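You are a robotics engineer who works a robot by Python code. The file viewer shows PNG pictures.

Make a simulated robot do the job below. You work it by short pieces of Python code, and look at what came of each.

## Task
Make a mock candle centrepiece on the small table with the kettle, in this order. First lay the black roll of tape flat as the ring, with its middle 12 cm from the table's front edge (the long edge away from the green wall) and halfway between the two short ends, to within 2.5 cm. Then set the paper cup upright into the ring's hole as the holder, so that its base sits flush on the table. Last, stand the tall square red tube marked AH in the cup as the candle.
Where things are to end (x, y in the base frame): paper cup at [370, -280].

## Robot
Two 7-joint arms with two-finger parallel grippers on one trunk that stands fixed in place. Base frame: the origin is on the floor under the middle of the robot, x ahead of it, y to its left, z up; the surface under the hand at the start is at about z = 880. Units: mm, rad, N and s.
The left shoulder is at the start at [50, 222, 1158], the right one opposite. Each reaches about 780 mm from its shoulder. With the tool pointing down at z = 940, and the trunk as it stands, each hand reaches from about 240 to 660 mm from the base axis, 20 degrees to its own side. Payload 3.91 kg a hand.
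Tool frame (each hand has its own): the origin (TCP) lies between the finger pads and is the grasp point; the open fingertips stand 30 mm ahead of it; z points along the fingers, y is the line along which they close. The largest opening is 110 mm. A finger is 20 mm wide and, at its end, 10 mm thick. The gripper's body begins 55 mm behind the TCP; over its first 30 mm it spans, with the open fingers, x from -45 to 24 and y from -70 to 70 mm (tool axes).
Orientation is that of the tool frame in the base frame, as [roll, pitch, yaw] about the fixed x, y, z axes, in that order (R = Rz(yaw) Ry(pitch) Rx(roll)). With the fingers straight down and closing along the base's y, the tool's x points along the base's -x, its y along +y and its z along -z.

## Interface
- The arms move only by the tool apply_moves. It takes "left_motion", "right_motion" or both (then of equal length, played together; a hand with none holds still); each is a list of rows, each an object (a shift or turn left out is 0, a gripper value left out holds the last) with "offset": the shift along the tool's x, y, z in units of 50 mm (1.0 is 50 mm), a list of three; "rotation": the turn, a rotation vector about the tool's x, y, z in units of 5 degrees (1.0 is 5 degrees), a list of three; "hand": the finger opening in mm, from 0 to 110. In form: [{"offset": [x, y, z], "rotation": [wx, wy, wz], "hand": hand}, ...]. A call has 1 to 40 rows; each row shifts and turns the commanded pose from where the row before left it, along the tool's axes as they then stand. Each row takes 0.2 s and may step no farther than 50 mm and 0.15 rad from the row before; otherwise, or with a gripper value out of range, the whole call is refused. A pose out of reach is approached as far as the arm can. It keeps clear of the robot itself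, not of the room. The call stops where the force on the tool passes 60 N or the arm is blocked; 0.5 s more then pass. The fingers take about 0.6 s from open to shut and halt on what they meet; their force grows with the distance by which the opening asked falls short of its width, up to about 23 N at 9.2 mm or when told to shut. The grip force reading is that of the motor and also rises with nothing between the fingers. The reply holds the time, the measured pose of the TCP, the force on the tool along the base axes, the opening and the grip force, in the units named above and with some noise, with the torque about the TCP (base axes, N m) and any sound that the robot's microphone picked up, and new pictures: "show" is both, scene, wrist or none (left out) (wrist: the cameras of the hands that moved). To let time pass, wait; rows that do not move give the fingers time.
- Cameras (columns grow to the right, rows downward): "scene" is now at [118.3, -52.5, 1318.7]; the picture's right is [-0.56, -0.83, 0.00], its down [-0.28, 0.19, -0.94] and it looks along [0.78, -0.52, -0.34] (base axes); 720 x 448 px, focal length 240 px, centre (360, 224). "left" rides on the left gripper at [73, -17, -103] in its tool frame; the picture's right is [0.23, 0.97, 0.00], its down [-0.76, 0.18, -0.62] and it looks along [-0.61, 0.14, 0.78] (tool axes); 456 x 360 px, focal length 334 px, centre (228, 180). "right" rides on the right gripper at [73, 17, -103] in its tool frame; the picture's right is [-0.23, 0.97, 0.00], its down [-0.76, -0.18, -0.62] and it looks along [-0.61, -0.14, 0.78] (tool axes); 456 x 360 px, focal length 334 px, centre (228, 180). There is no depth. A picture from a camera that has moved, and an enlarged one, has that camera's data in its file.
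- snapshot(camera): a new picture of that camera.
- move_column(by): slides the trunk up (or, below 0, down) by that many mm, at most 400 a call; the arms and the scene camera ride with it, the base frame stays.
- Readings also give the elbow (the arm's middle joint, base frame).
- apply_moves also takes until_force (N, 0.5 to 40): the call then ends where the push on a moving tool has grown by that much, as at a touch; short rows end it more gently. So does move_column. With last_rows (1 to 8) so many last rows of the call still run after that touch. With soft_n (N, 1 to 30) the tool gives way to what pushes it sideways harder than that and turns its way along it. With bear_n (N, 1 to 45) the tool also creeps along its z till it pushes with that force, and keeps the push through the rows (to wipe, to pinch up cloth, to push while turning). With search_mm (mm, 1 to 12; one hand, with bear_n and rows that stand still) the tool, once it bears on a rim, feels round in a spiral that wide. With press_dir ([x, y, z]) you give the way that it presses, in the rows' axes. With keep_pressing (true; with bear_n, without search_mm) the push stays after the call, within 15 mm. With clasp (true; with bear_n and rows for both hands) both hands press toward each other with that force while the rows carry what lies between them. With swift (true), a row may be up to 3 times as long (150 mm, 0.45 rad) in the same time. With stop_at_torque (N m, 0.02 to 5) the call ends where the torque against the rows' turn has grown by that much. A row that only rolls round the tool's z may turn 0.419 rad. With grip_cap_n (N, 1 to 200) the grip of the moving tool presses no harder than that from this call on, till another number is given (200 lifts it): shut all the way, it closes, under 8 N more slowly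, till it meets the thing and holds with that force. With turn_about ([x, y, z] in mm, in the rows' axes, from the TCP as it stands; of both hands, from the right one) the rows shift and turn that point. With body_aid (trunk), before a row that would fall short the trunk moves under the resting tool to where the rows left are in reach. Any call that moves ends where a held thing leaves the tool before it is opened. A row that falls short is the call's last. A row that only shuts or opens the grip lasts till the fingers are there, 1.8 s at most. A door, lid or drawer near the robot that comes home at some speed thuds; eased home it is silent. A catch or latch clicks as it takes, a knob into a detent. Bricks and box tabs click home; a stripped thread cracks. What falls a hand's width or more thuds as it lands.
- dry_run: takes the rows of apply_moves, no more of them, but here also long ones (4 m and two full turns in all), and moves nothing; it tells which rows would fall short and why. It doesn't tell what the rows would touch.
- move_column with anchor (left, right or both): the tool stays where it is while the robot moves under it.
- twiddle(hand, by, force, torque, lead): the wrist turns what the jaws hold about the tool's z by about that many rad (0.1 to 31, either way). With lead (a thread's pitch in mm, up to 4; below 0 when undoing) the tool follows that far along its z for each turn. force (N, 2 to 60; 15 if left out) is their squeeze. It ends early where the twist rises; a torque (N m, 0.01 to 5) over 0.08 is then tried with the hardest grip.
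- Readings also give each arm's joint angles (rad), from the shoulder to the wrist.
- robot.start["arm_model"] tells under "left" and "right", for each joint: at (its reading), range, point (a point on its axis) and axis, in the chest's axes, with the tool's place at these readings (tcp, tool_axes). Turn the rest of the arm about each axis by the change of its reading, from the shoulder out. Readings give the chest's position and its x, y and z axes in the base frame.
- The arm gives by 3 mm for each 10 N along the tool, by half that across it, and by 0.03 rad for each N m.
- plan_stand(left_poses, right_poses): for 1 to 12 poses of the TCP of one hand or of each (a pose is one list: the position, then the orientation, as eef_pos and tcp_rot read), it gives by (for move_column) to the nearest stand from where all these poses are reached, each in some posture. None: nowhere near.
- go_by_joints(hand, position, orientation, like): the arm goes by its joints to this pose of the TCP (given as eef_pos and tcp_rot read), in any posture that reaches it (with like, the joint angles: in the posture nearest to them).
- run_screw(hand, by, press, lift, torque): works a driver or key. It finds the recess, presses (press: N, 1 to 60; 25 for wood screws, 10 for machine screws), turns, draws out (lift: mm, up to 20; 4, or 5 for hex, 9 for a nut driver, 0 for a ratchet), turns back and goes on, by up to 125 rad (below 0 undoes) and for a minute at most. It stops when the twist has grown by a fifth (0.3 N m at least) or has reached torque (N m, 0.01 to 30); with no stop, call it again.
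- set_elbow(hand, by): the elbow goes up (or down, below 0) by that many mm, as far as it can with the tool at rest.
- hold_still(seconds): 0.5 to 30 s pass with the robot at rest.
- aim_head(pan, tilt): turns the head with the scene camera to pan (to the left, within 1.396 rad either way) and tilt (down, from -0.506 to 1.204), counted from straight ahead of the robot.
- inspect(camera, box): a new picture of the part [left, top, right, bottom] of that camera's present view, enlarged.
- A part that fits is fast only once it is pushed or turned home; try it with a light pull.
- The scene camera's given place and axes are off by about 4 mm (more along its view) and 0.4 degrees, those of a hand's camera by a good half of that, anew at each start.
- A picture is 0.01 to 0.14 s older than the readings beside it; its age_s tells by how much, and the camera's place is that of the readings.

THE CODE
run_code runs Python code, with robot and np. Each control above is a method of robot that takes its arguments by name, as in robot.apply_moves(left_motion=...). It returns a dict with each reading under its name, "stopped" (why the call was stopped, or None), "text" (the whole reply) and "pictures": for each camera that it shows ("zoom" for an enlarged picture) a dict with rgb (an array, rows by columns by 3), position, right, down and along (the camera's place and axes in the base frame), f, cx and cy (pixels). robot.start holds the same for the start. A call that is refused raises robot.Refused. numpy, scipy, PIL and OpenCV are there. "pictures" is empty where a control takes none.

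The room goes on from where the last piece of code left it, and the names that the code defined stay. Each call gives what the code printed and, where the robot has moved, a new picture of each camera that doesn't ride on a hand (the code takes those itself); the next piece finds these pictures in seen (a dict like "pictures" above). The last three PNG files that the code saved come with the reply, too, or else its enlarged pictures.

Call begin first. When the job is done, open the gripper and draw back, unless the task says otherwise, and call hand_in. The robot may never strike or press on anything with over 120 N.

Request:
begin()

```text
The code runs in /workdir/runs/start0.
time_s: 0.0
left_eef_pos: [275.1, -47.7, 1313.7]
left_tcp_rot: [-3.142, -0.001, -3.139]
left_wrist_force: [-0.5, 0.1, -0.8]
left_moment: [0.01, 0.01, -0.03]
left_width: 110.1
left_finger_force: 0.0
left_joint angles: [2.447, 0.042, -1.407, 1.286, -0.731, 1.923, -1.66]
left_elbow: [238.5, 213.5, 1389.4]
right_eef_pos: [230.1, -330.9, 1219.5]
right_tcp_rot: [-3.141, -0.001, -3.14]
right_wrist_force: [-0.2, -0.2, -0.4]
right_moment: [-0.02, 0.0, 0.0]
right_width: 110.0
right_finger_force: 0.0
right_joint angles: [0.456, 2.143, 0.232, 2.093, -0.721, 1.854, -2.56]
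right_elbow: [-5.6, -470.2, 1315.7]
trunk travel left (down, up): [-400.0, 82.0]
chest position: [1.1, 0.6, 1158.1]
chest axes: [[1.0, 0.0, 0.0], [0.0, 1.0, 0.0], [0.0, 0.0, 1.0]]
head pan, tilt: [-0.59, 0.351]
at 0 s; pictures: scene
```

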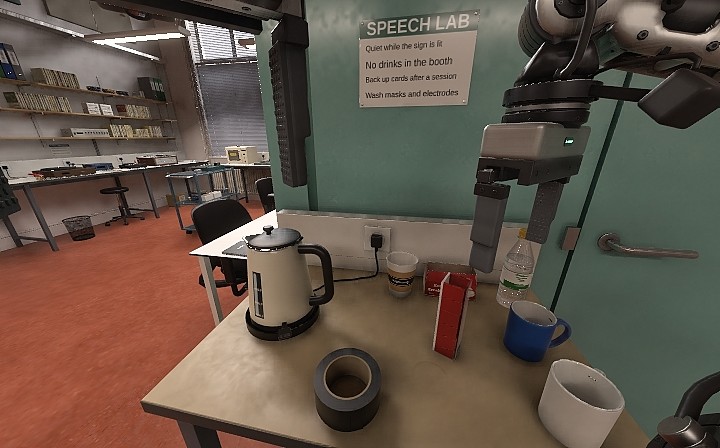

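```python
import json
from PIL import Image
s=robot.start
for k,v in s.items():
    if k not in('pictures','text'): print(k,v)
for k,v in s['pictures'].items(): print(k,{a:b for a,b in v.items() if a!='rgb'})
z=robot.inspect(camera='scene',box=[280,200,640,448])
Image.fromarray(z['pictures']['zoom']['rgb']).save('z1.png')
for c in ['left','right']:
    r=robot.snapshot(camera=c)
    p=r['pictures'][c]
    Image.fromarray(p['rgb']).save(c+'.png')
    print({a:b for a,b in p.items() if a!='rgb'})
```

```text
stopped None
time_s 0.0
left_eef_pos [275.1, -47.7, 1313.7]
left_tcp_rot [-3.142, -0.001, -3.139]
left_wrist_force [-0.5, 0.1, -0.8]
left_moment [0.01, 0.01, -0.03]
left_width 110.1
left_finger_force 0.0
left_joint angles [2.447, 0.042, -1.407, 1.286, -0.731, 1.923, -1.66]
left_elbow [238.5, 213.5, 1389.4]
right_eef_pos [230.1, -330.9, 1219.5]
right_tcp_rot [-3.141, -0.001, -3.14]
right_wrist_force [-0.2, -0.2, -0.4]
right_moment [-0.02, 0.0, 0.0]
right_width 110.0
right_finger_force 0.0
right_joint angles [0.456, 2.143, 0.232, 2.093, -0.721, 1.854, -2.56]
right_elbow [-5.6, -470.2, 1315.7]
trunk travel left (down, up) [-400.0, 82.0]
chest position [1.1, 0.6, 1158.1]
chest axes [[1.0, 0.0, 0.0], [0.0, 1.0, 0.0], [0.0, 0.0, 1.0]]
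head pan, tilt [-0.59, 0.351]
arm_model {'left': {'at': [2.44713, 0.04171, -1.40604, 1.28578, -0.73059, 1.92388, -1.65963], 'range': [[-1.15192, 2.96706], [-0.40143, 2.56563], [-2.56563, 2.56563], [0.03491, 2.51327], [-2.86234, 2.86234], [-2.00713, 2.00713], [-3.00197, 3.00197]], 'point': [[50.0, 157.8, 0.0], [50.0, 222.2, 0.0], [107.1, 226.0, 68.5], [238.3, 214.9, 231.2], [258.9, 135.2, 277.1], [275.3, -47.8, 345.0], [275.3, -47.8, 290.0]], 'axis': [[0.0, -1.0, 0.0], [-0.7684, 0.0, 0.64], [-0.6394, -0.0416, -0.7677], [0.7624, -0.1638, -0.6261], [-0.0841, 0.9342, -0.3468], [0.996, 0.0896, -0.0002], [0.0001, 0.0012, 1.0]], 'slides': [False, False, False, False, False, False, False], 'tcp': [275.3, -48.0, 155.0], 'tool_axes': [[-1.0, -0.0009, 0.0001], [-0.0009, 1.0, -0.0012], [-0.0001, -0.0012, -1.0]]}, 'right': {'at': [0.45518, 2.14309, 0.2323, 2.0923, -0.72082, 1.85371, -2.56092], 'range': [[-1.15192, 2.96706], [-0.40143, 2.56563], [-2.56563, 2.56563], [0.03491, 2.51327], [-2.86234, 2.86234], [-2.00713, 2.00713], [-3.00197, 3.00197]], 'point': [[50.0, -157.8, 0.0], [50.0, -222.2, 0.0], [28.7, -297.3, 43.4], [-5.1, -469.9, 156.8], [72.6, -434.7, 197.0], [229.8, -331.5, 251.7], [229.9, -331.5, 196.7]], 'axis': [[0.0, -1.0, 0.0], [-0.8982, 0.0, -0.4396], [-0.2381, -0.8407, 0.4864], [-0.5664, 0.527, 0.6336], [0.8027, 0.5269, 0.2794], [-0.5487, 0.836, -0.0001], [0.0003, 0.0001, -1.0]], 'slides': [False, False, False, False, False, False, False], 'tcp': [229.9, -331.5, 61.7], 'tool_axes': [[-1.0, -0.0001, -0.0003], [-0.0001, 1.0, 0.0001], [0.0003, 0.0001, -1.0]]}}
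scene {'position': array([ 118.3,  -52.5, 1318.7]), 'right': array([-0.5569, -0.8305,  0.    ]), 'down': array([-0.2848,  0.191 , -0.9394]), 'along': array([ 0.7802, -0.5232, -0.3429]), 'f': 240.2, 'cx': 360.0, 'cy': 224.0, 'age_s': 0.031}
right {'position': array([ 157. , -314.8, 1322.9]), 'right': array([ 2.277e-01,  9.738e-01, -8.000e-04]), 'down': array([ 0.7616, -0.1777,  0.6231]), 'along': array([ 0.6066, -0.1425, -0.7821]), 'f': 333.9, 'cx': 228.0, 'cy': 180.0, 'age_s': 0.03}
left {'position': array([ 202.9,  -64.4, 1414.5]), 'right': array([-2.281e-01,  9.736e-01, -9.000e-04]), 'down': array([0.7611, 0.1789, 0.6234]), 'along': array([ 0.6072,  0.1415, -0.7819]), 'f': 333.9, 'cx': 228.0, 'cy': 180.0, 'age_s': 0.034}
{'position': array([ 202.9,  -64.4, 1414.5]), 'right': array([-2.281e-01,  9.736e-01, -9.000e-04]), 'down': array([0.7611, 0.1789, 0.6234]), 'along': array([ 0.6072,  0.1415, -0.7819]), 'f': 333.9, 'cx': 228.0, 'cy': 180.0, 'age_s': 0.034}
{'position': array([ 157. , -314.8, 1322.9]), 'right': array([ 2.277e-01,  9.738e-01, -8.000e-04]), 'down': array([ 0.7616, -0.1777,  0.6231]), 'along': array([ 0.6066, -0.1425, -0.7821]), 'f': 333.9, 'cx': 228.0, 'cy': 180.0, 'age_s': 0.03}
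at 0 s; pictures: z1.png, left.png, right.png
```

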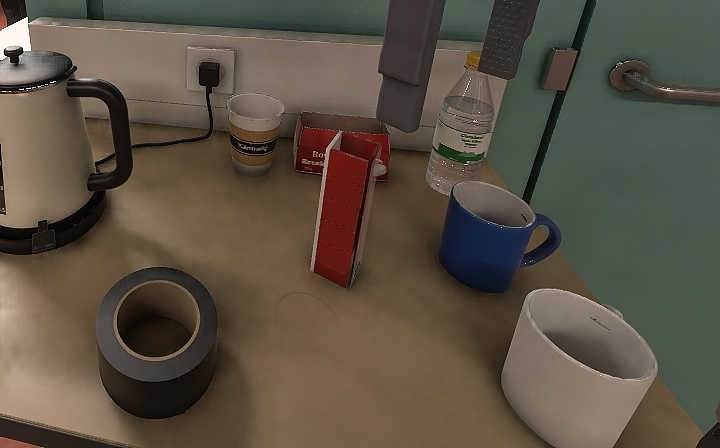

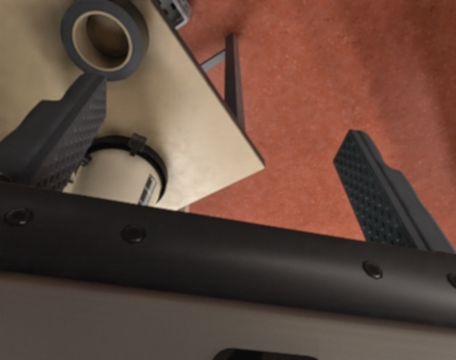

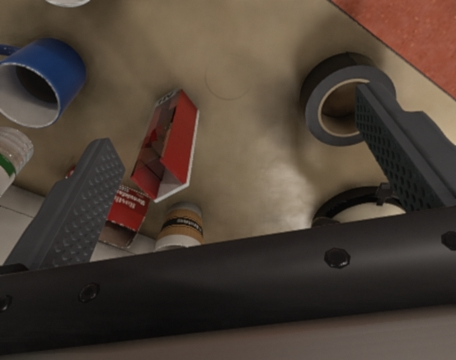

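```python
from scipy.spatial.transform import Rotation as Rot
import cv2
def ray(p,u,v):
    d=np.array(p['along'])+np.array(p['right'])*(u-p['cx'])/p['f']+np.array(p['down'])*(v-p['cy'])/p['f']
    return np.array(p['position'],float),d/np.linalg.norm(d)
def onz(p,u,v,z):
    o,d=ray(p,u,v); return o+d*(z-o[2])/d[2]
def proj(p,X):
    X=np.array(X,float)-np.array(p['position'])
    a=X@np.array(p['along'])
    return np.stack([p['cx']+p['f']*(X@np.array(p['right']))/a,p['cy']+p['f']*(X@np.array(p['down']))/a],-1)
def tri(obs):
    A=np.zeros((3,3));b=np.zeros(3)
    for p,u,v in obs:
        o,d=ray(p,u,v);M=np.eye(3)-np.outer(d,d);A+=M;b+=M@o
    X=np.linalg.solve(A,b)
    return X,[np.round(proj(p,X)-[u,v],1) for p,u,v in obs]
def save(p,n,sc=1):
    im=Image.fromarray(p['rgb'])
    if sc!=1: im=im.resize((int(im.width*sc),int(im.height*sc)),Image.LANCZOS)
    im.save(n)
S0=robot.start['pictures']['scene']
L0=robot.snapshot(camera='left')['pictures']['left']
R0=robot.snapshot(camera='right')['pictures']['right']
np.set_printoptions(precision=1,suppress=True)
print('corner',tri([(S0,141,401),(L0,265,167)]))
print('tape top',tri([(S0,348,377),(L0,102,39),(R0,346,107)]))
for n,(u,v) in dict(corner=(141,401),fr=(280,436),backR=(530,285),tube=(447,355),cup=(401,295),blue=(527,350)).items(): print(n,onz(S0,u,v,880))
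r=robot.aim_head(pan=-0.9,tilt=0.8)
S1=r['pictures']['scene'];save(S1,'s1.png',1.5)
print({a:b for a,b in S1.items() if a!='rgb'})
```

```text
corner (array([556.7,  95.4, 897.7]), [array([ 3.5, -1.5]), array([2.2, 0.4])])
tape top (array([ 383.8, -207.6,  917.6]), [array([1.3, 0.2]), array([0.1, 2.9]), array([ 0.8, -2.1])])
corner [575.2 106.3 880. ]
fr [385.7 -81.7 880. ]
backR [ 355.  -854.1  880. ]
tube [ 335.4 -421.7  880. ]
cup [ 543.1 -482.7  880. ]
blue [ 246.2 -577.7  880. ]
{'position': array([ 115.6,  -55.3, 1313.1]), 'right': array([-0.6, -0.8,  0. ]), 'down': array([-0.3,  0.2, -0.9]), 'along': array([ 0.7, -0.5, -0.4]), 'f': 240.2, 'cx': 360.0, 'cy': 224.0, 'age_s': 0.036}
at 1 s; pictures: scene, s1.png
```

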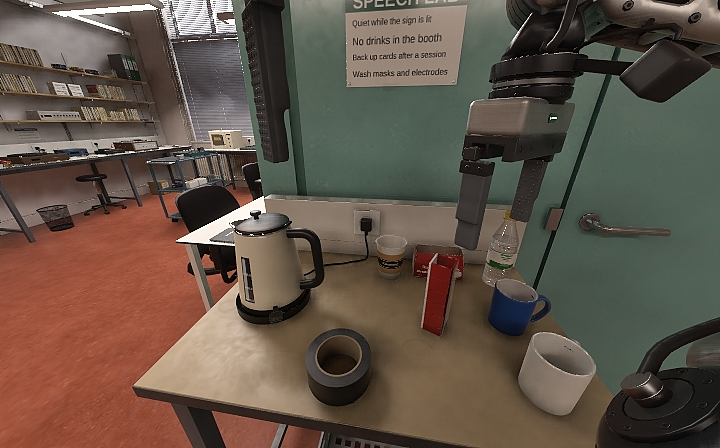

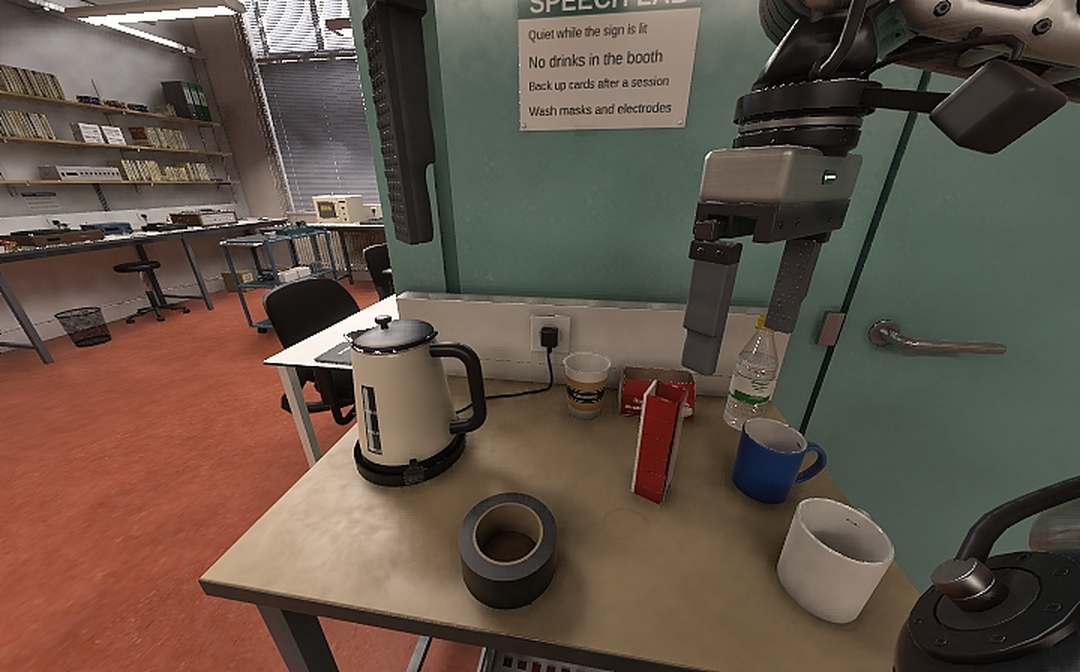

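```python
print(r['text'])
r=robot.hold_still(seconds=1)
print(r['text'])
S1=robot.snapshot(camera='scene')['pictures']['scene'];save(S1,'s1.png',1.5)
print({a:b for a,b in S1.items() if a!='rgb'})
```

```text
time_s: 1.0
left_eef_pos: [275.1, -47.7, 1313.7]
left_tcp_rot: [-3.142, -0.001, -3.139]
left_wrist_force: [0.2, -0.3, 0.6]
left_moment: [-0.04, 0.0, 0.02]
left_width: 110.1
left_finger_force: 0.0
left_joint angles: [2.447, 0.042, -1.407, 1.286, -0.731, 1.923, -1.66]
left_elbow: [238.5, 213.5, 1389.4]
right_eef_pos: [230.1, -330.9, 1219.5]
right_tcp_rot: [-3.141, -0.001, -3.14]
right_wrist_force: [0.8, -0.5, 0.9]
right_moment: [-0.02, 0.0, -0.01]
right_width: 110.0
right_finger_force: 0.1
right_joint angles: [0.456, 2.143, 0.232, 2.093, -0.721, 1.854, -2.56]
right_elbow: [-5.6, -470.2, 1315.7]
trunk travel left (down, up): [-400.0, 82.0]
chest position: [1.1, 0.6, 1158.1]
chest axes: [[1.0, 0.0, 0.0], [0.0, 1.0, 0.0], [0.0, 0.0, 1.0]]
head pan, tilt: [-0.632, 0.408]
cut short: leg 1
time_s: 2.0
left_eef_pos: [275.1, -47.7, 1313.7]
left_tcp_rot: [-3.142, -0.001, -3.139]
left_wrist_force: [1.1, -0.2, -0.7]
left_mean force: [0.1, 0.0, 0.09]
left_moment: [0.01, -0.01, 0.02]
left_width: 110.1
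left_finger_force: 0.1
left_joint angles: [2.447, 0.042, -1.407, 1.286, -0.731, 1.923, -1.66]
left_elbow: [238.5, 213.5, 1389.4]
right_eef_pos: [230.1, -330.9, 1219.5]
right_tcp_rot: [-3.141, -0.001, -3.14]
right_wrist_force: [0.1, -0.1, 0.4]
right_mean force: [0.14, 0.02, -0.44]
right_moment: [0.01, 0.01, 0.01]
right_width: 110.0
right_finger_force: 0.1
right_joint angles: [0.456, 2.143, 0.232, 2.093, -0.721, 1.854, -2.56]
right_elbow: [-5.6, -470.2, 1315.7]
trunk travel left (down, up): [-400.0, 82.0]
chest position: [1.1, 0.6, 1158.1]
chest axes: [[1.0, 0.0, 0.0], [0.0, 1.0, 0.0], [0.0, 0.0, 1.0]]
head pan, tilt: [-0.632, 0.408]
{'position': array([ 115.6,  -55.3, 1313.1]), 'right': array([-0.6, -0.8,  0. ]), 'down': array([-0.3,  0.2, -0.9]), 'along': array([ 0.7, -0.5, -0.4]), 'f': 240.2, 'cx': 360.0, 'cy': 224.0, 'age_s': 0.034}
at 2 s; pictures: scene, s1.png
```

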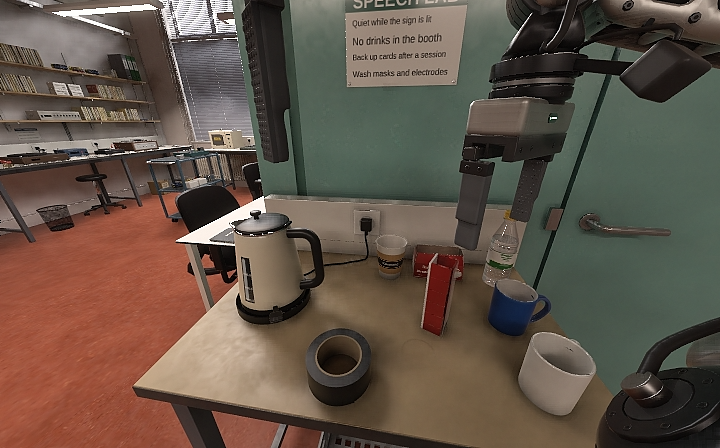

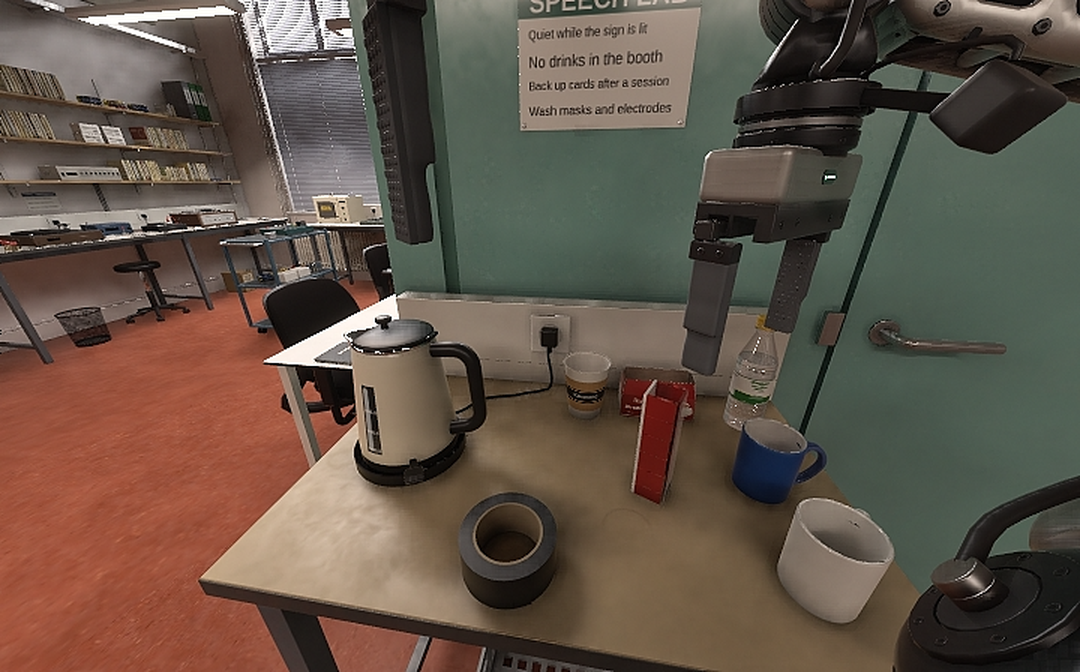

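```python
np.set_printoptions(precision=3,suppress=True)
state={}
def upd(r):
    for h in('left','right'):
        if h+'_eef_pos' in r:
            state[h]=(np.array(r[h+'_eef_pos'],float),Rot.from_euler('xyz',r[h+'_tcp_rot']))
    state['last']=r
    return r
upd(r)
def Rdown(yaw_deg=0):
    # fingers down; yaw 0: tool x = -X, y=+Y
    return Rot.from_euler('z',yaw_deg,degrees=True)*Rot.from_euler('xyz',[np.pi,0,np.pi])
def mkrows(p0,R0,p1,R1,step=25,rstep=0.1,hand=None,nmin=1):
    p1=np.array(p1,float)
    rv=(R0.inv()*R1).as_rotvec()
    n=int(max(nmin,np.ceil(np.linalg.norm(p1-p0)/step),np.ceil(np.linalg.norm(rv)/rstep)))
    rows=[];R=R0
    for i in range(n):
        off=R.inv().apply((p1-p0)/n)/50
        row={'offset':[float(a) for a in off],'rotation':[float(a) for a in rv/n/np.radians(5)]}
        if hand is not None: row['hand']=float(hand)
        rows.append(row);R=R*Rot.from_rotvec(rv/n)
    return rows
def rep(r,h):
    print(h,'pos',r[h+'_eef_pos'],'rot',r[h+'_tcp_rot'],'F',r[h+'_wrist_force'],'w',r[h+'_width'],'gf',r[h+'_finger_force'],'elb',r[h+'_elbow'],'stopped',r['stopped'])
    extra=[l for l in r['text'].split('\n') if not l.startswith(('left_','right_','time_s','trunk','chest','head'))]
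    if extra: print('   ',extra)
def move(h,p=None,R=None,step=25,rstep=0.1,hand=None,dry=False,quiet=False,**kw):
    p0,R0=state[h]
    if p is None:p=p0
    if R is None:R=R0
    rows=mkrows(p0,R0,p,R,step,rstep,hand)
    if dry:
        d=robot.dry_run(**{h+'_motion':rows[:40]});print(d['text']);return d
    for i in range(0,len(rows),40):
        r=upd(robot.apply_moves(**{h+'_motion':rows[i:i+40]},**kw))
        if r['stopped']:break
    if not quiet: rep(r,h)
    return r
def grip(h,w,n=1,**kw):
    r=upd(robot.apply_moves(**{h+'_motion':[{'hand':float(w)}]*n},**kw));rep(r,h);return r
def snap(c):
    return robot.snapshot(camera=c)['pictures'][c]
def zoom(c,box):
    return robot.inspect(camera=c,box=box)['pictures']['zoom']
move('left',[330,200,1280],Rdown(0),dry=True)
move('left',[330,200,1280],Rdown(0))
r=upd(robot.aim_head(pan=-0.9,tilt=0.8));print(r['text'][-120:])
S1=r['pictures']['scene'];save(S1,'s1.png',1.5)
```

```text
every row is in reach
left pos [328.8, 201.0, 1279.3] rot [-3.14, -0.001, -3.141] F [0.7, 0.1, 0.0] w 110.1 gf 0.1 elb [186.1, 416.3, 1342.4] stopped None
    ["left joints allow a turn about the tool's z of: [0.873, -5.411]"]
tion: [1.1, 0.6, 1158.0]
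chest axes: [[1.0, 0.0, 0.0], [0.0, 1.0, 0.0], [0.0, 0.0, 1.0]]
head pan, tilt: [-0.901, 0.798]
at 6 s; pictures: scene, s1.png
```

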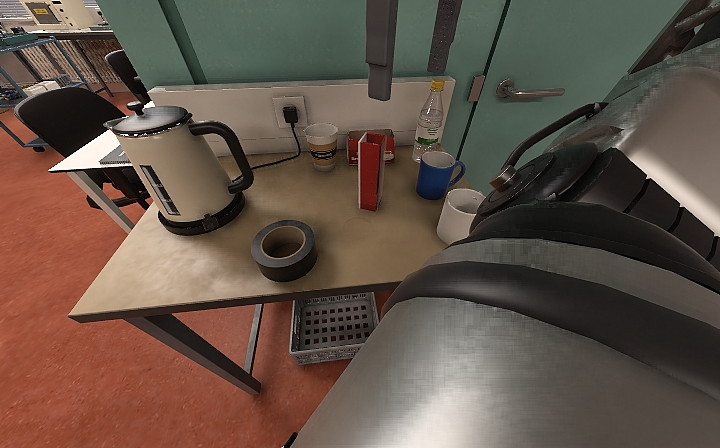

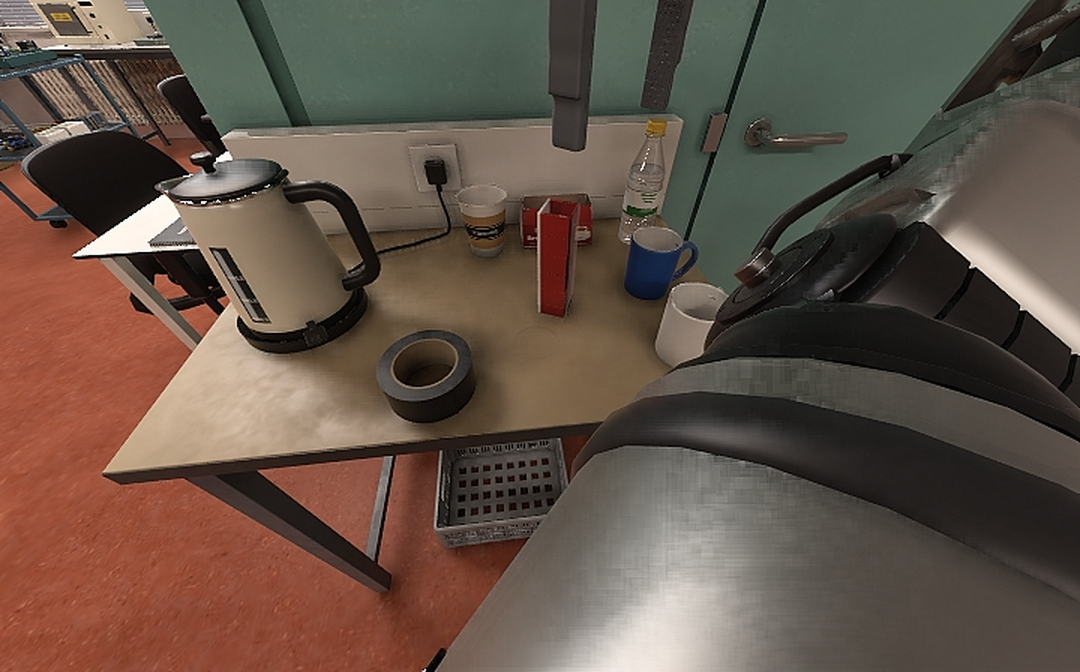

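```python
Zt=zoom('scene',[330,115,430,220]);save(Zt,'a.png')
Zc=zoom('scene',[285,110,365,185]);save(Zc,'b.png')
Zr=zoom('scene',[235,205,335,295]);save(Zr,'c.png')
for z in(Zt,Zc,Zr):print(z['rgb'].shape,{a:b for a,b in z.items() if a!='rgb'})
```

```text
(448, 720, 3) {'position': array([  90.7,  -64. , 1278.4]), 'right': array([-0.784, -0.621,  0.   ]), 'down': array([-0.445,  0.561, -0.698]), 'along': array([ 0.433, -0.547, -0.716]), 'f': 1024.9, 'cx': 274.7, 'cy': 465.1, 'age_s': 0.042}
(448, 720, 3) {'position': array([  90.7,  -64. , 1278.4]), 'right': array([-0.784, -0.621,  0.   ]), 'down': array([-0.445,  0.561, -0.698]), 'along': array([ 0.433, -0.547, -0.716]), 'f': 1434.9, 'cx': 569.1, 'cy': 681.0, 'age_s': 0.042}
(448, 720, 3) {'position': array([  90.7,  -64. , 1278.4]), 'right': array([-0.784, -0.621,  0.   ]), 'down': array([-0.445,  0.561, -0.698]), 'along': array([ 0.433, -0.547, -0.716]), 'f': 1195.7, 'cx': 733.3, 'cy': 94.6, 'age_s': 0.042}
at 6 s; pictures: a.png, b.png, c.png
```

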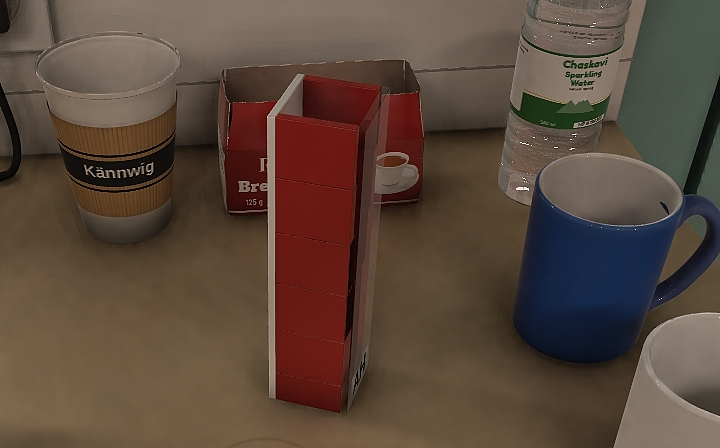

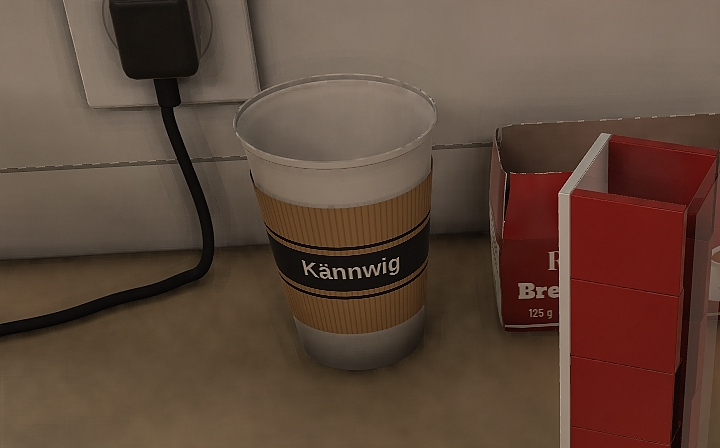

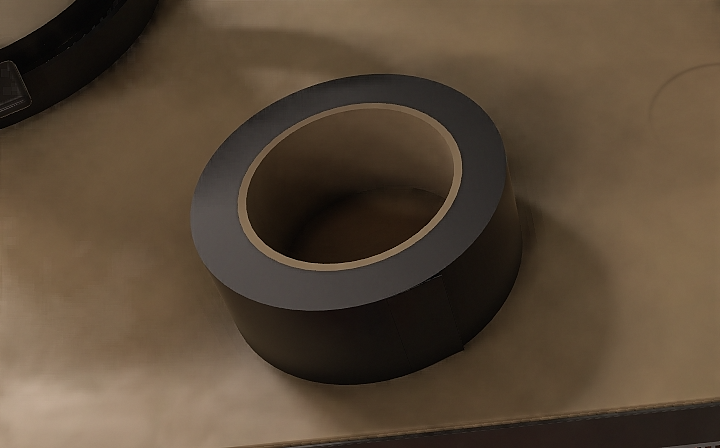

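```python
V={}
move('right',[330,-250,1170],Rdown(-45),dry=True)
move('right',[330,-250,1170],Rdown(-45))
V[1]=snap('right');save(V[1],'a.png',2)
move('right',[400,-380,1170],Rdown(-45))
V[2]=snap('right');save(V[2],'b.png',2)
move('right',[340,-170,1170],Rdown(-45))
V[3]=snap('right');save(V[3],'c.png',2)
```

```text
every row is in reach
right pos [330.6, -248.9, 1168.3] rot [3.14, 0.002, 2.356] F [0.8, -0.6, -0.1] w 110.0 gf 0.0 elb [99.2, -419.7, 1373.6] stopped None
    ["right joints allow a turn about the tool's z of: [4.712, -1.571]"]
right pos [400.8, -380.0, 1170.9] rot [3.141, 0.0, 2.356] F [0.4, -1.3, -0.5] w 110.0 gf 0.1 elb [119.6, -447.7, 1341.2] stopped None
    ["right joints allow a turn about the tool's z of: [5.236, -1.047]"]
right pos [338.1, -172.4, 1172.4] rot [-3.142, 0.001, 2.354] F [-0.7, 0.1, -0.5] w 110.0 gf 0.2 elb [158.1, -401.7, 1371.5] stopped None
    ["right joints allow a turn about the tool's z of: [4.538, -1.745]"]
at 12 s; pictures: scene, a.png, b.png, c.png
```

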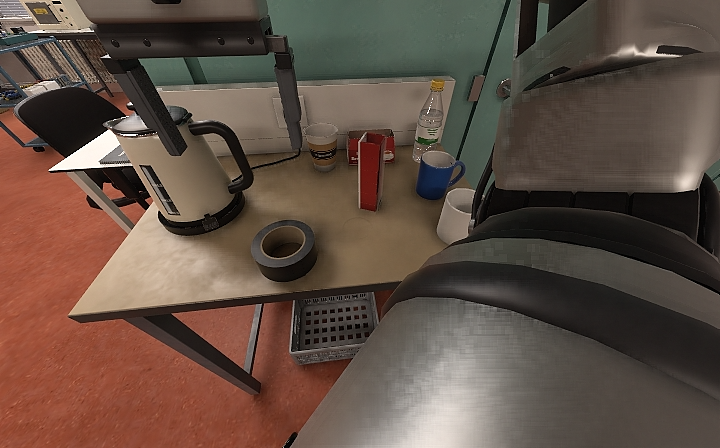

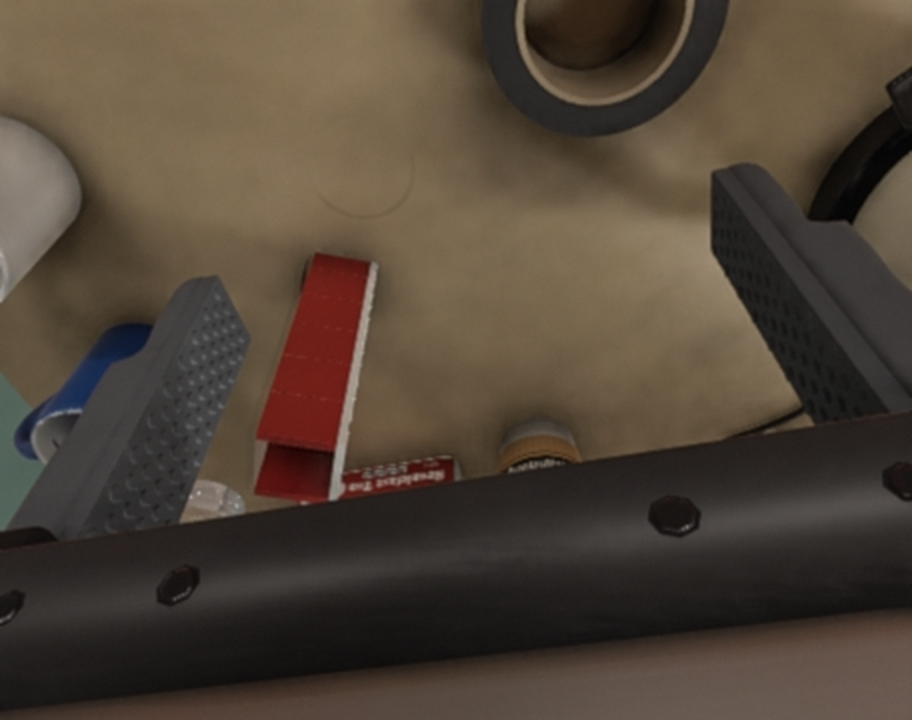

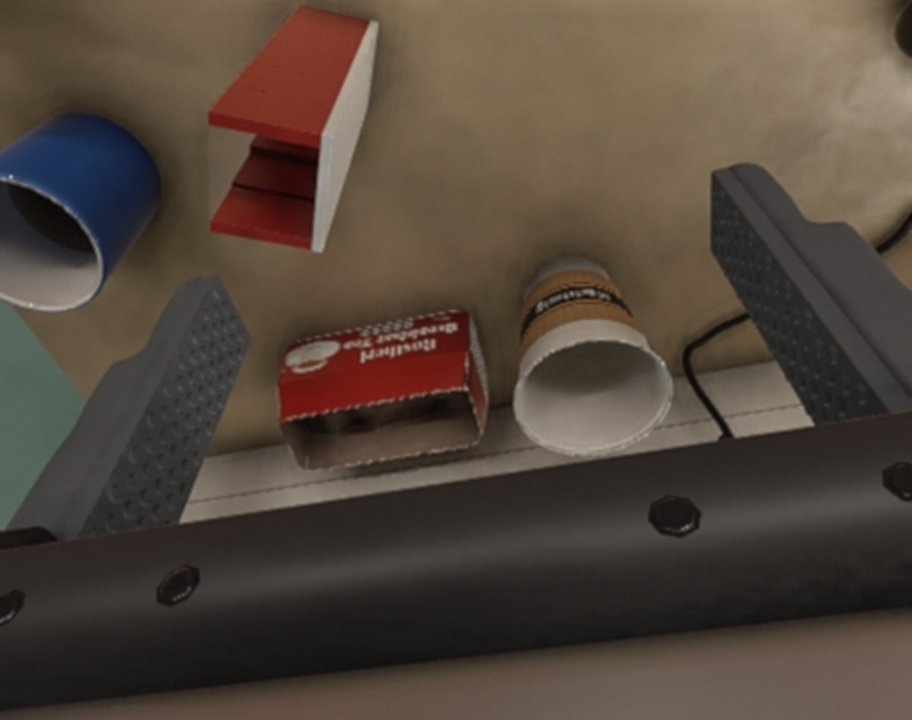

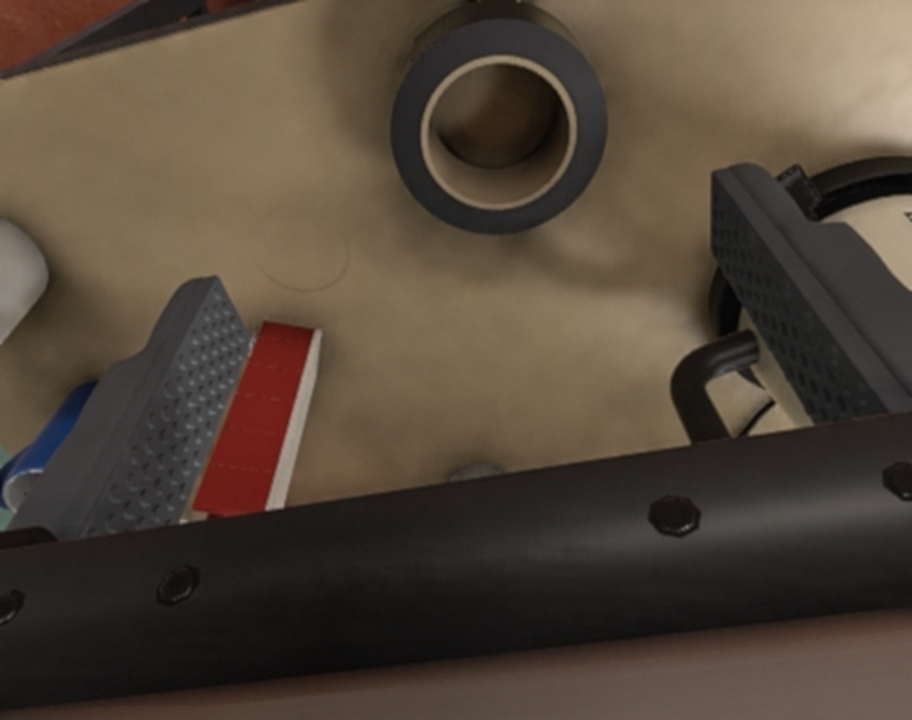

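```python
np.set_printoptions(precision=1,suppress=True)
print('bot near white',tri([(V[1],377/2,263/2),(V[2],378/2,21/2),(V[3],321/2,330/2),(Zt,269,398)]))
print('bot near red',tri([(V[1],315/2,254/2),(V[2],302/2,5/2),(V[3],264/2,322/2),(Zt,341,412)]))
print('top near red',tri([(V[1],257/2,438/2),(V[2],209/2,113/2),(Zt,358,129)]))
print('top far red',tri([(V[1],255/2,494/2),(V[2],211/2,231/2),(Zt,381,86)]))
print('top far white',tri([(V[1],338/2,500/2),(V[2],322/2,251/2),(Zt,298,74)]))
print('top near white',tri([(V[2],330/2,137/2),(Zt,268,117)]))
from scipy.optimize import least_squares
def fitcirc(obs,x0,fixz=None):
    def res(x):
        z=x[2] if fixz is None else fixz
        o=[]
        for p,pts in obs:
            for u,v in pts:
                X=onz(p,u,v,z);o.append(np.hypot(X[0]-x[0],X[1]-x[1])-x[3])
        return o
    s=least_squares(res,x0);return s.x,np.round(s.fun,1)
h=lambda L:[(a/2,b/2) for a,b in L]
print('tape outer',fitcirc([(V[3],h([(391,130),(607,120),(497,234),(500,18),(420,200),(578,198)])),(V[1],h([(482,15),(590,136),(728,5),(520,108),(690,92)])),(Zr,[(191,220),(385,74),(506,170),(315,310),(440,275),(250,130)])],[385,-207,920,55]))
print('tape inner',fitcirc([(V[3],h([(429,132),(569,130),(498,63),(497,203)])),(Zr,[(246,210),(454,165),(370,108),(325,264)])],[385,-207,920,38]))
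print('cup rim',fitcirc([(V[2],h([(514,403),(672,390),(590,455),(595,335)])),(Zc,[(234,125),(437,110),(345,73),(330,168)]),(Zt,[(36,68),(180,60),(110,31),(105,99)])],[540,-480,990,40]))
```

```text
bot near white (array([ 367. , -406.8,  880.8]), [array([0.1, 0.3]), array([ 0.3, -0.2]), array([-0.6,  0.5]), array([-0.8,  1.7])])
bot near red (array([ 328.6, -422.4,  880.4]), [array([-0. ,  0.1]), array([-0.6,  0.5]), array([-0.7,  0.5]), array([-3.2,  1.9])])
top near red (array([ 328.6, -421.5, 1053.4]), [array([-1.4,  1. ]), array([-1.1,  0.6]), array([-4.4,  3.1])])
top far red (array([ 343.3, -462. , 1053. ]), [array([-1.3,  2.5]), array([-0.6, -0.5]), array([-3.5,  4.9])])
top far white (array([ 381.6, -447.3, 1052.5]), [array([-1.6,  4. ]), array([ 0.2, -1.6]), array([-3. ,  6.3])])
top near white (array([ 366. , -406.6, 1054.7]), [array([-0.1,  0. ]), array([-0.2,  0. ])])
tape outer (array([ 386.1, -205.3,  928.2,   57.3]), array([-0.3, -1.2, -0.3, -0.5, -1.3, -0.3,  0.6,  0.3, -1.6,  0.1,  1.3,
        2.8,  1.9, -0.6,  0.2,  0.7, -1.7]))
tape inner (array([ 385.5, -204.2,  931.1,   37.5]), array([-0.5, -1.8, -1.3, -0.1,  1.7,  0.3,  0.6,  1.2]))
cup rim (array([ 555.7, -486.6,  998.3,   45.3]), array([-0.7, -3. , -0.4, -0.6, -0.2, -1.2,  2.1,  1.9, -0.6, -1.7,  2. ,
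        2.4]))
at 12 s; pictures: none, as the robot has not moved
```

```python
fe=[onz(S1,69,316,880),onz(S1,400,280.5,880),onz(V[3],0,73/2,880),onz(V[3],300/2,1/2,880),onz(L0,265,167,880)]
print('front',np.array(fe))
le=[onz(S1,69,316,880),onz(S1,140,216,880),onz(L0,190,207,880)]
print('left',np.array(le))
re=[onz(V[2],0,303/2,880),onz(V[2],85/2,402/2,880),onz(V[1],0,372/2,880),onz(V[1],32/2,412/2,880),onz(Zt,617,122,880),onz(S0,642,432,880)]
print('right',np.array(re))
fe=np.array(fe)[:,:2];c=fe.mean(0);u=np.linalg.svd(fe-c)[2][0];u*=-np.sign(u[0]);n=np.array([-u[1],u[0]])
print(u*100,n*100,np.degrees(np.arctan2(n[1],n[0])))
T=np.array([370,-280.])
print('front',(fe-T)@n,'left',(np.array(le)[:,:2]-T)@u,'right',(np.array(re)[:,:2]-T)@u)
print('wall base',(onz(V[2],500/2,410/2,880)[:2]-T)@n,(onz(V[2],760/2,363/2,880)[:2]-T)@n, (onz(V[2],240/2,450/2,880)[:2]-T)@n,'cup',(np.array([555,-486])-T)@n)
```

```text
front [[ 582.   106.1  880. ]
 [ 180.4 -298.7  880. ]
 [ 138.  -337.4  880. ]
 [ 267.2 -214.2  880. ]
 [ 569.    96.3  880. ]]
left [[582.  106.1 880. ]
 [761.2 -62.5 880. ]
 [710.6 -31.4 880. ]]
right [[ 224.3 -709.3  880. ]
 [ 297.2 -775.1  880. ]
 [ 168.  -642.1  880. ]
 [ 196.6 -673.1  880. ]
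 [ 355.2 -842.3  880. ]
 [  72.7 -558.1  880. ]]
[-70.4 -71. ] [ 71.  -70.4] -44.751648415303514
front [-121.3 -121.5 -124.4 -119.3 -123.6] left [-423.4 -429.9 -416.3] right [407.5 402.8 399.4 401.2 409.7 406.8]
wall base 382.58916602884125 381.02389525592633 376.4063711622731 cup 276.41178953392813
at 12 s; pictures: none, as the robot has not moved
```

```python
print('kettle base',[onz(S1,*q,880)[:2] for q in[(200,235),(240,215),(165,228),(244,200)]])
print('handle',tri([(V[3],675/2,390/2),(S1,250,178)]))
C0=np.array([386,-205.])
ey=np.array([0.7071,0.7071])
g=C0-47*ey
move('right',[g[0],g[1],1060],Rdown(-45),hand=56)
V[4]=snap('right');save(V[4],'a.png',2)
```

```text
kettle base [array([ 588.7, -121.5]), array([ 576.7, -213. ]), array([672.3, -82.5]), array([ 618.5, -251.1])]
handle (array([ 550.1, -260.9,  974.1]), [array([ 1.7, -1.8]), array([ 1.1, -0.9])])
right pos [352.2, -238.8, 1057.7] rot [-3.141, -0.001, 2.357] F [-0.2, 0.9, -0.4] w 55.8 gf 0.1 elb [165.2, -449.0, 1312.9] stopped None
    ["right joints allow a turn about the tool's z of: [4.712, -1.571]"]
at 14 s; pictures: scene, a.png
```

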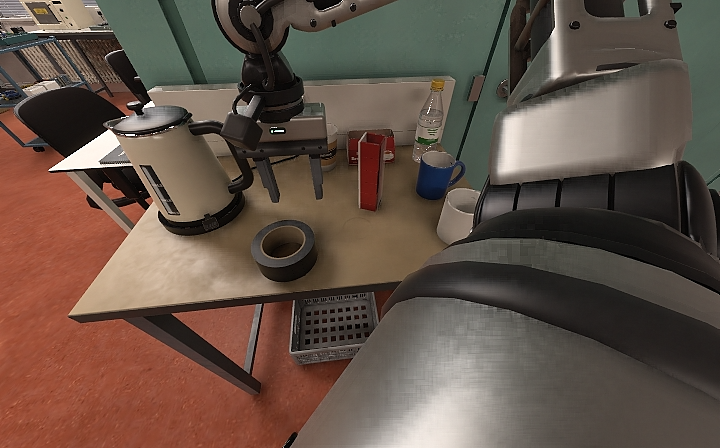

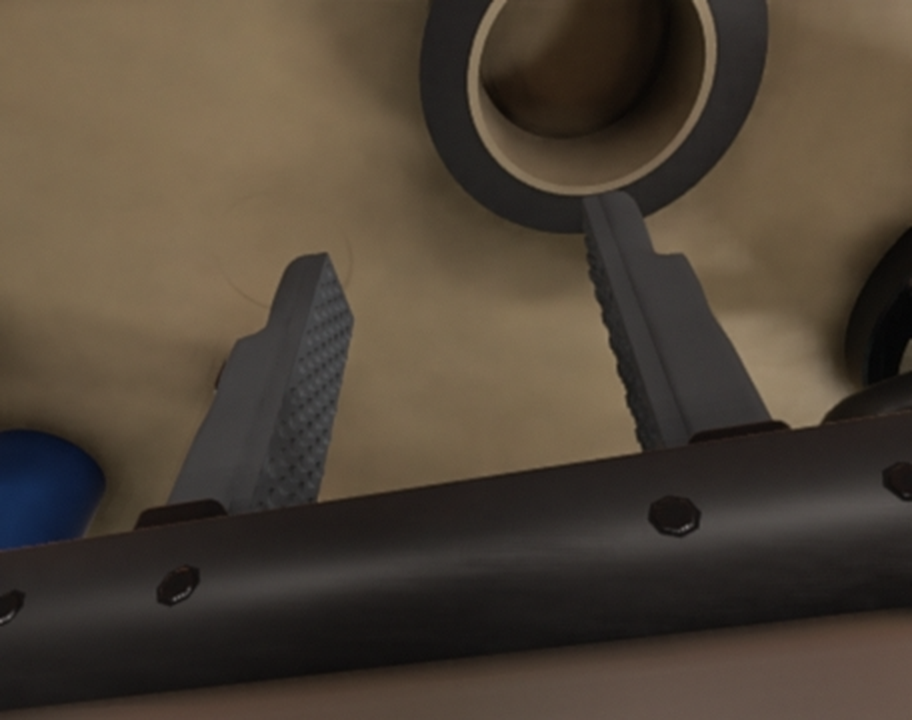

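```python
move('right',[g[0],g[1],985],Rdown(-45),step=15)
V[5]=snap('right');save(V[5],'a.png',2)
o3=(V[3],h([(391,130),(607,120),(497,234),(500,18),(420,200),(578,198)]))
o1=(V[1],h([(482,15),(590,136),(728,5),(520,108),(690,92)]))
o4=(V[4],h([(420,80),(565,234),(768,20),(470,195),(720,155)]))
print(fitcirc([o3,o1,o4],[385,-207,920,55]))
print(fitcirc([(V[3],h([(429,132),(569,130),(498,63),(497,203)])),(V[4],h([(480,80),(575,187),(705,50),(510,158),(670,145)]))],[385,-207,920,38]))
```

```text
right pos [352.1, -236.6, 987.0] rot [-3.141, -0.001, 2.357] F [0.8, -0.2, -0.2] w 55.8 gf 0.0 elb [190.0, -443.6, 1298.6] stopped None
    ["right joints allow a turn about the tool's z of: [4.538, -1.571]"]
(array([ 387.3, -207.1,  922.8,   57.7]), array([-0.1, -0.6, -0.1,  0.1, -1.2,  0.2,  0. , -0.4, -0.1, -1. ,  1.8,
        0.9,  0.7, -0.1,  0.9, -1.2]))
(array([ 387.4, -207.5,  923.2,   37.7]), array([-0.4, -0.4,  0.3, -0.4,  0.3,  0.4, -0.1, -0. ,  0.4]))
at 15 s; pictures: scene, a.png
```

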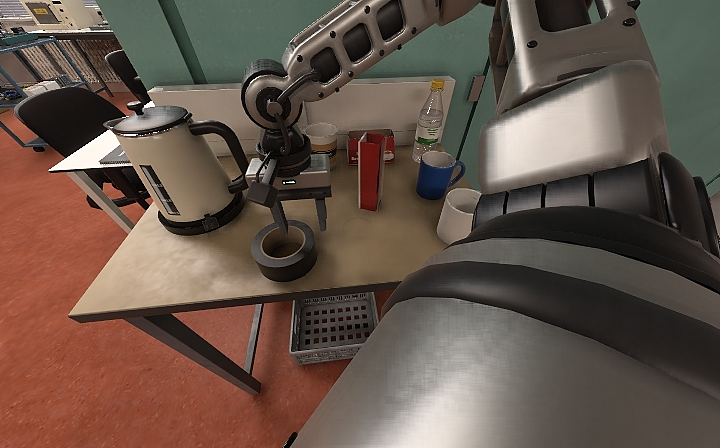

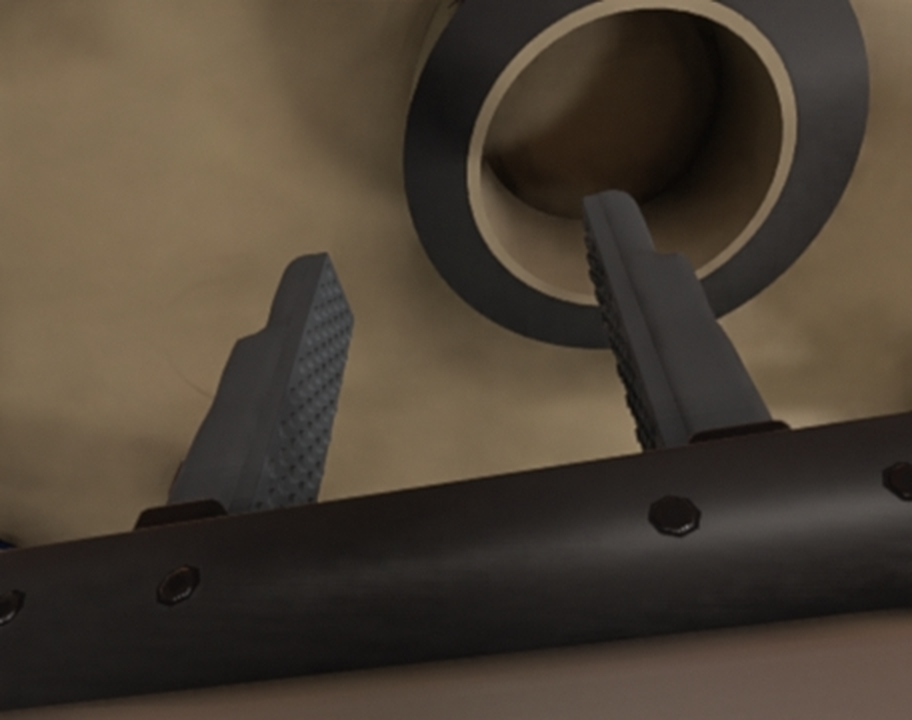

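```python
o5=(V[5],h([(404,165),(590,348),(869,85),(470,305),(800,255),(462,2)]))
xo,_=fitcirc([o3,o1,o4,o5],[385,-207,920,55]);print(xo,_)
xi,_=fitcirc([(V[3],h([(429,132),(569,130),(498,63),(497,203)])),(V[4],h([(480,80),(575,187),(705,50),(510,158),(670,145)])),(V[5],h([(481,180),(783,120),(650,9),(570,292),(740,232),(530,67)]))],[385,-207,920,38]);print(xi,_)
C0=(xo[:2]+xi[:2])/2
g=C0-47*ey
move('right',[g[0],g[1],965],Rdown(-45),step=10)
move('right',[g[0],g[1],918],Rdown(-45),step=6,until_force=4)
V[6]=snap('right');save(V[6],'a.png',2)
```

```text
[ 386.1 -206.8  927.    56.9] [-0.6  0.2 -0.7  0.9 -2.1  0.3  0.1 -0.3  0.  -0.9  1.9  0.5  0.1 -0.2
  0.4 -1.5  0.5  1.3 -1.1  1.5 -0.  -0.3]
[ 386.4 -207.4  927.4   37.1] [-0.7  0.5  1.3 -1.1  0.2 -0.2  0.1 -0.5  0.   0.8 -0.4 -0.8  1.7 -0.2
 -0.7]
right pos [351.5, -241.5, 964.4] rot [-3.142, 0.001, 2.355] F [-0.6, 0.1, -0.5] w 55.8 gf 0.0 elb [198.3, -446.0, 1288.9] stopped None
    ["right joints allow a turn about the tool's z of: [4.538, -1.571]"]
right pos [354.8, -238.7, 919.3] rot [-3.142, 0.0, 2.357] F [-0.7, -0.7, -0.1] w 55.8 gf 0.0 elb [222.8, -437.7, 1273.2] stopped None
    ["right joints allow a turn about the tool's z of: [4.363, -1.745]"]
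at 19 s; pictures: scene, a.png
```

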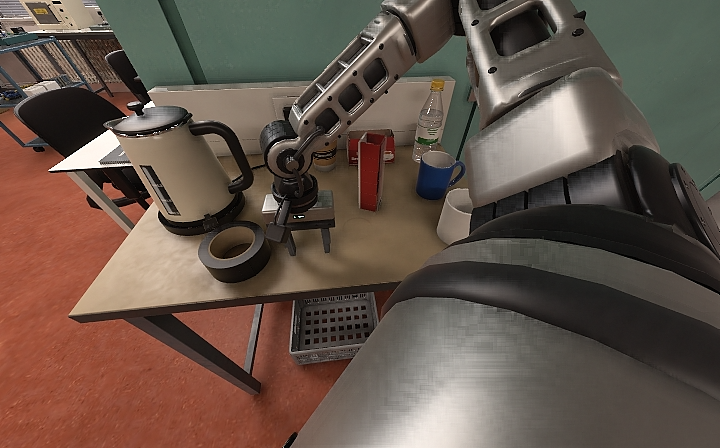

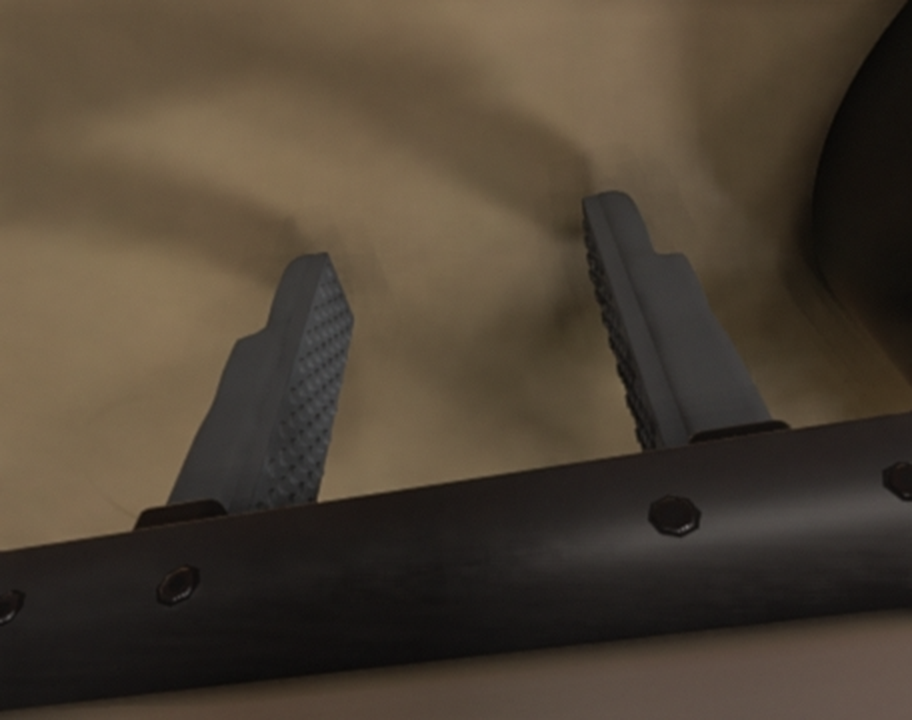

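```python
print(state['last']['text'])
Za=zoom('scene',[170,170,370,300]);save(Za,'b.png')
p=state['right'][0]
move('right',[p[0],p[1],1060],Rdown(-45),step=15)
S2=snap('scene')
print(onz(S2,231,243,927.5),onz(S1,283,241,927.5))
d=np.abs(S2['rgb'].astype(int)-S1['rgb']).sum(2)
Image.fromarray(np.clip(d*2,0,255).astype('uint8')).save('c.png')
```

```text
time_s: 18.9
left_eef_pos: [328.7, 200.6, 1279.5]
left_tcp_rot: [-3.142, -0.001, -3.141]
left_wrist_force: [-0.4, -0.1, -0.1]
left_moment: [0.01, 0.02, 0.03]
left_width: 110.1
left_finger_force: 0.1
left_joint angles: [2.525, 0.77, -1.726, 1.691, -0.799, 1.979, -2.107]
left_elbow: [186.1, 416.3, 1342.4]
right_eef_pos: [354.8, -238.7, 919.3]
right_tcp_rot: [-3.142, 0.0, 2.357]
right_wrist_force: [-0.7, -0.7, -0.1]
right_moment: [-0.03, -0.01, 0.0]
right_width: 55.8
right_finger_force: 0.0
right_joint angles: [-0.902, 2.306, 0.562, 2.168, -1.438, 0.953, -1.292]
right_elbow: [222.8, -437.7, 1273.2]
right joints allow a turn about the tool's z of: [4.363, -1.745]
trunk travel left (down, up): [-400.0, 82.0]
chest position: [1.2, 0.6, 1158.2]
chest axes: [[1.0, 0.0, -0.0001], [0.0, 1.0, 0.0], [0.0001, 0.0, 1.0]]
head pan, tilt: [-0.901, 0.798]
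right pos [355.7, -240.8, 1059.2] rot [-3.142, 0.0, 2.357] F [-0.1, 0.8, -0.3] w 55.8 gf 0.1 elb [162.8, -448.1, 1315.1] stopped None
    ["right joints allow a turn about the tool's z of: [4.712, -1.571]"]
[ 463.6 -141.1  927.5] [ 390.1 -205.4  927.5]
at 21 s; pictures: scene, b.png, c.png
```

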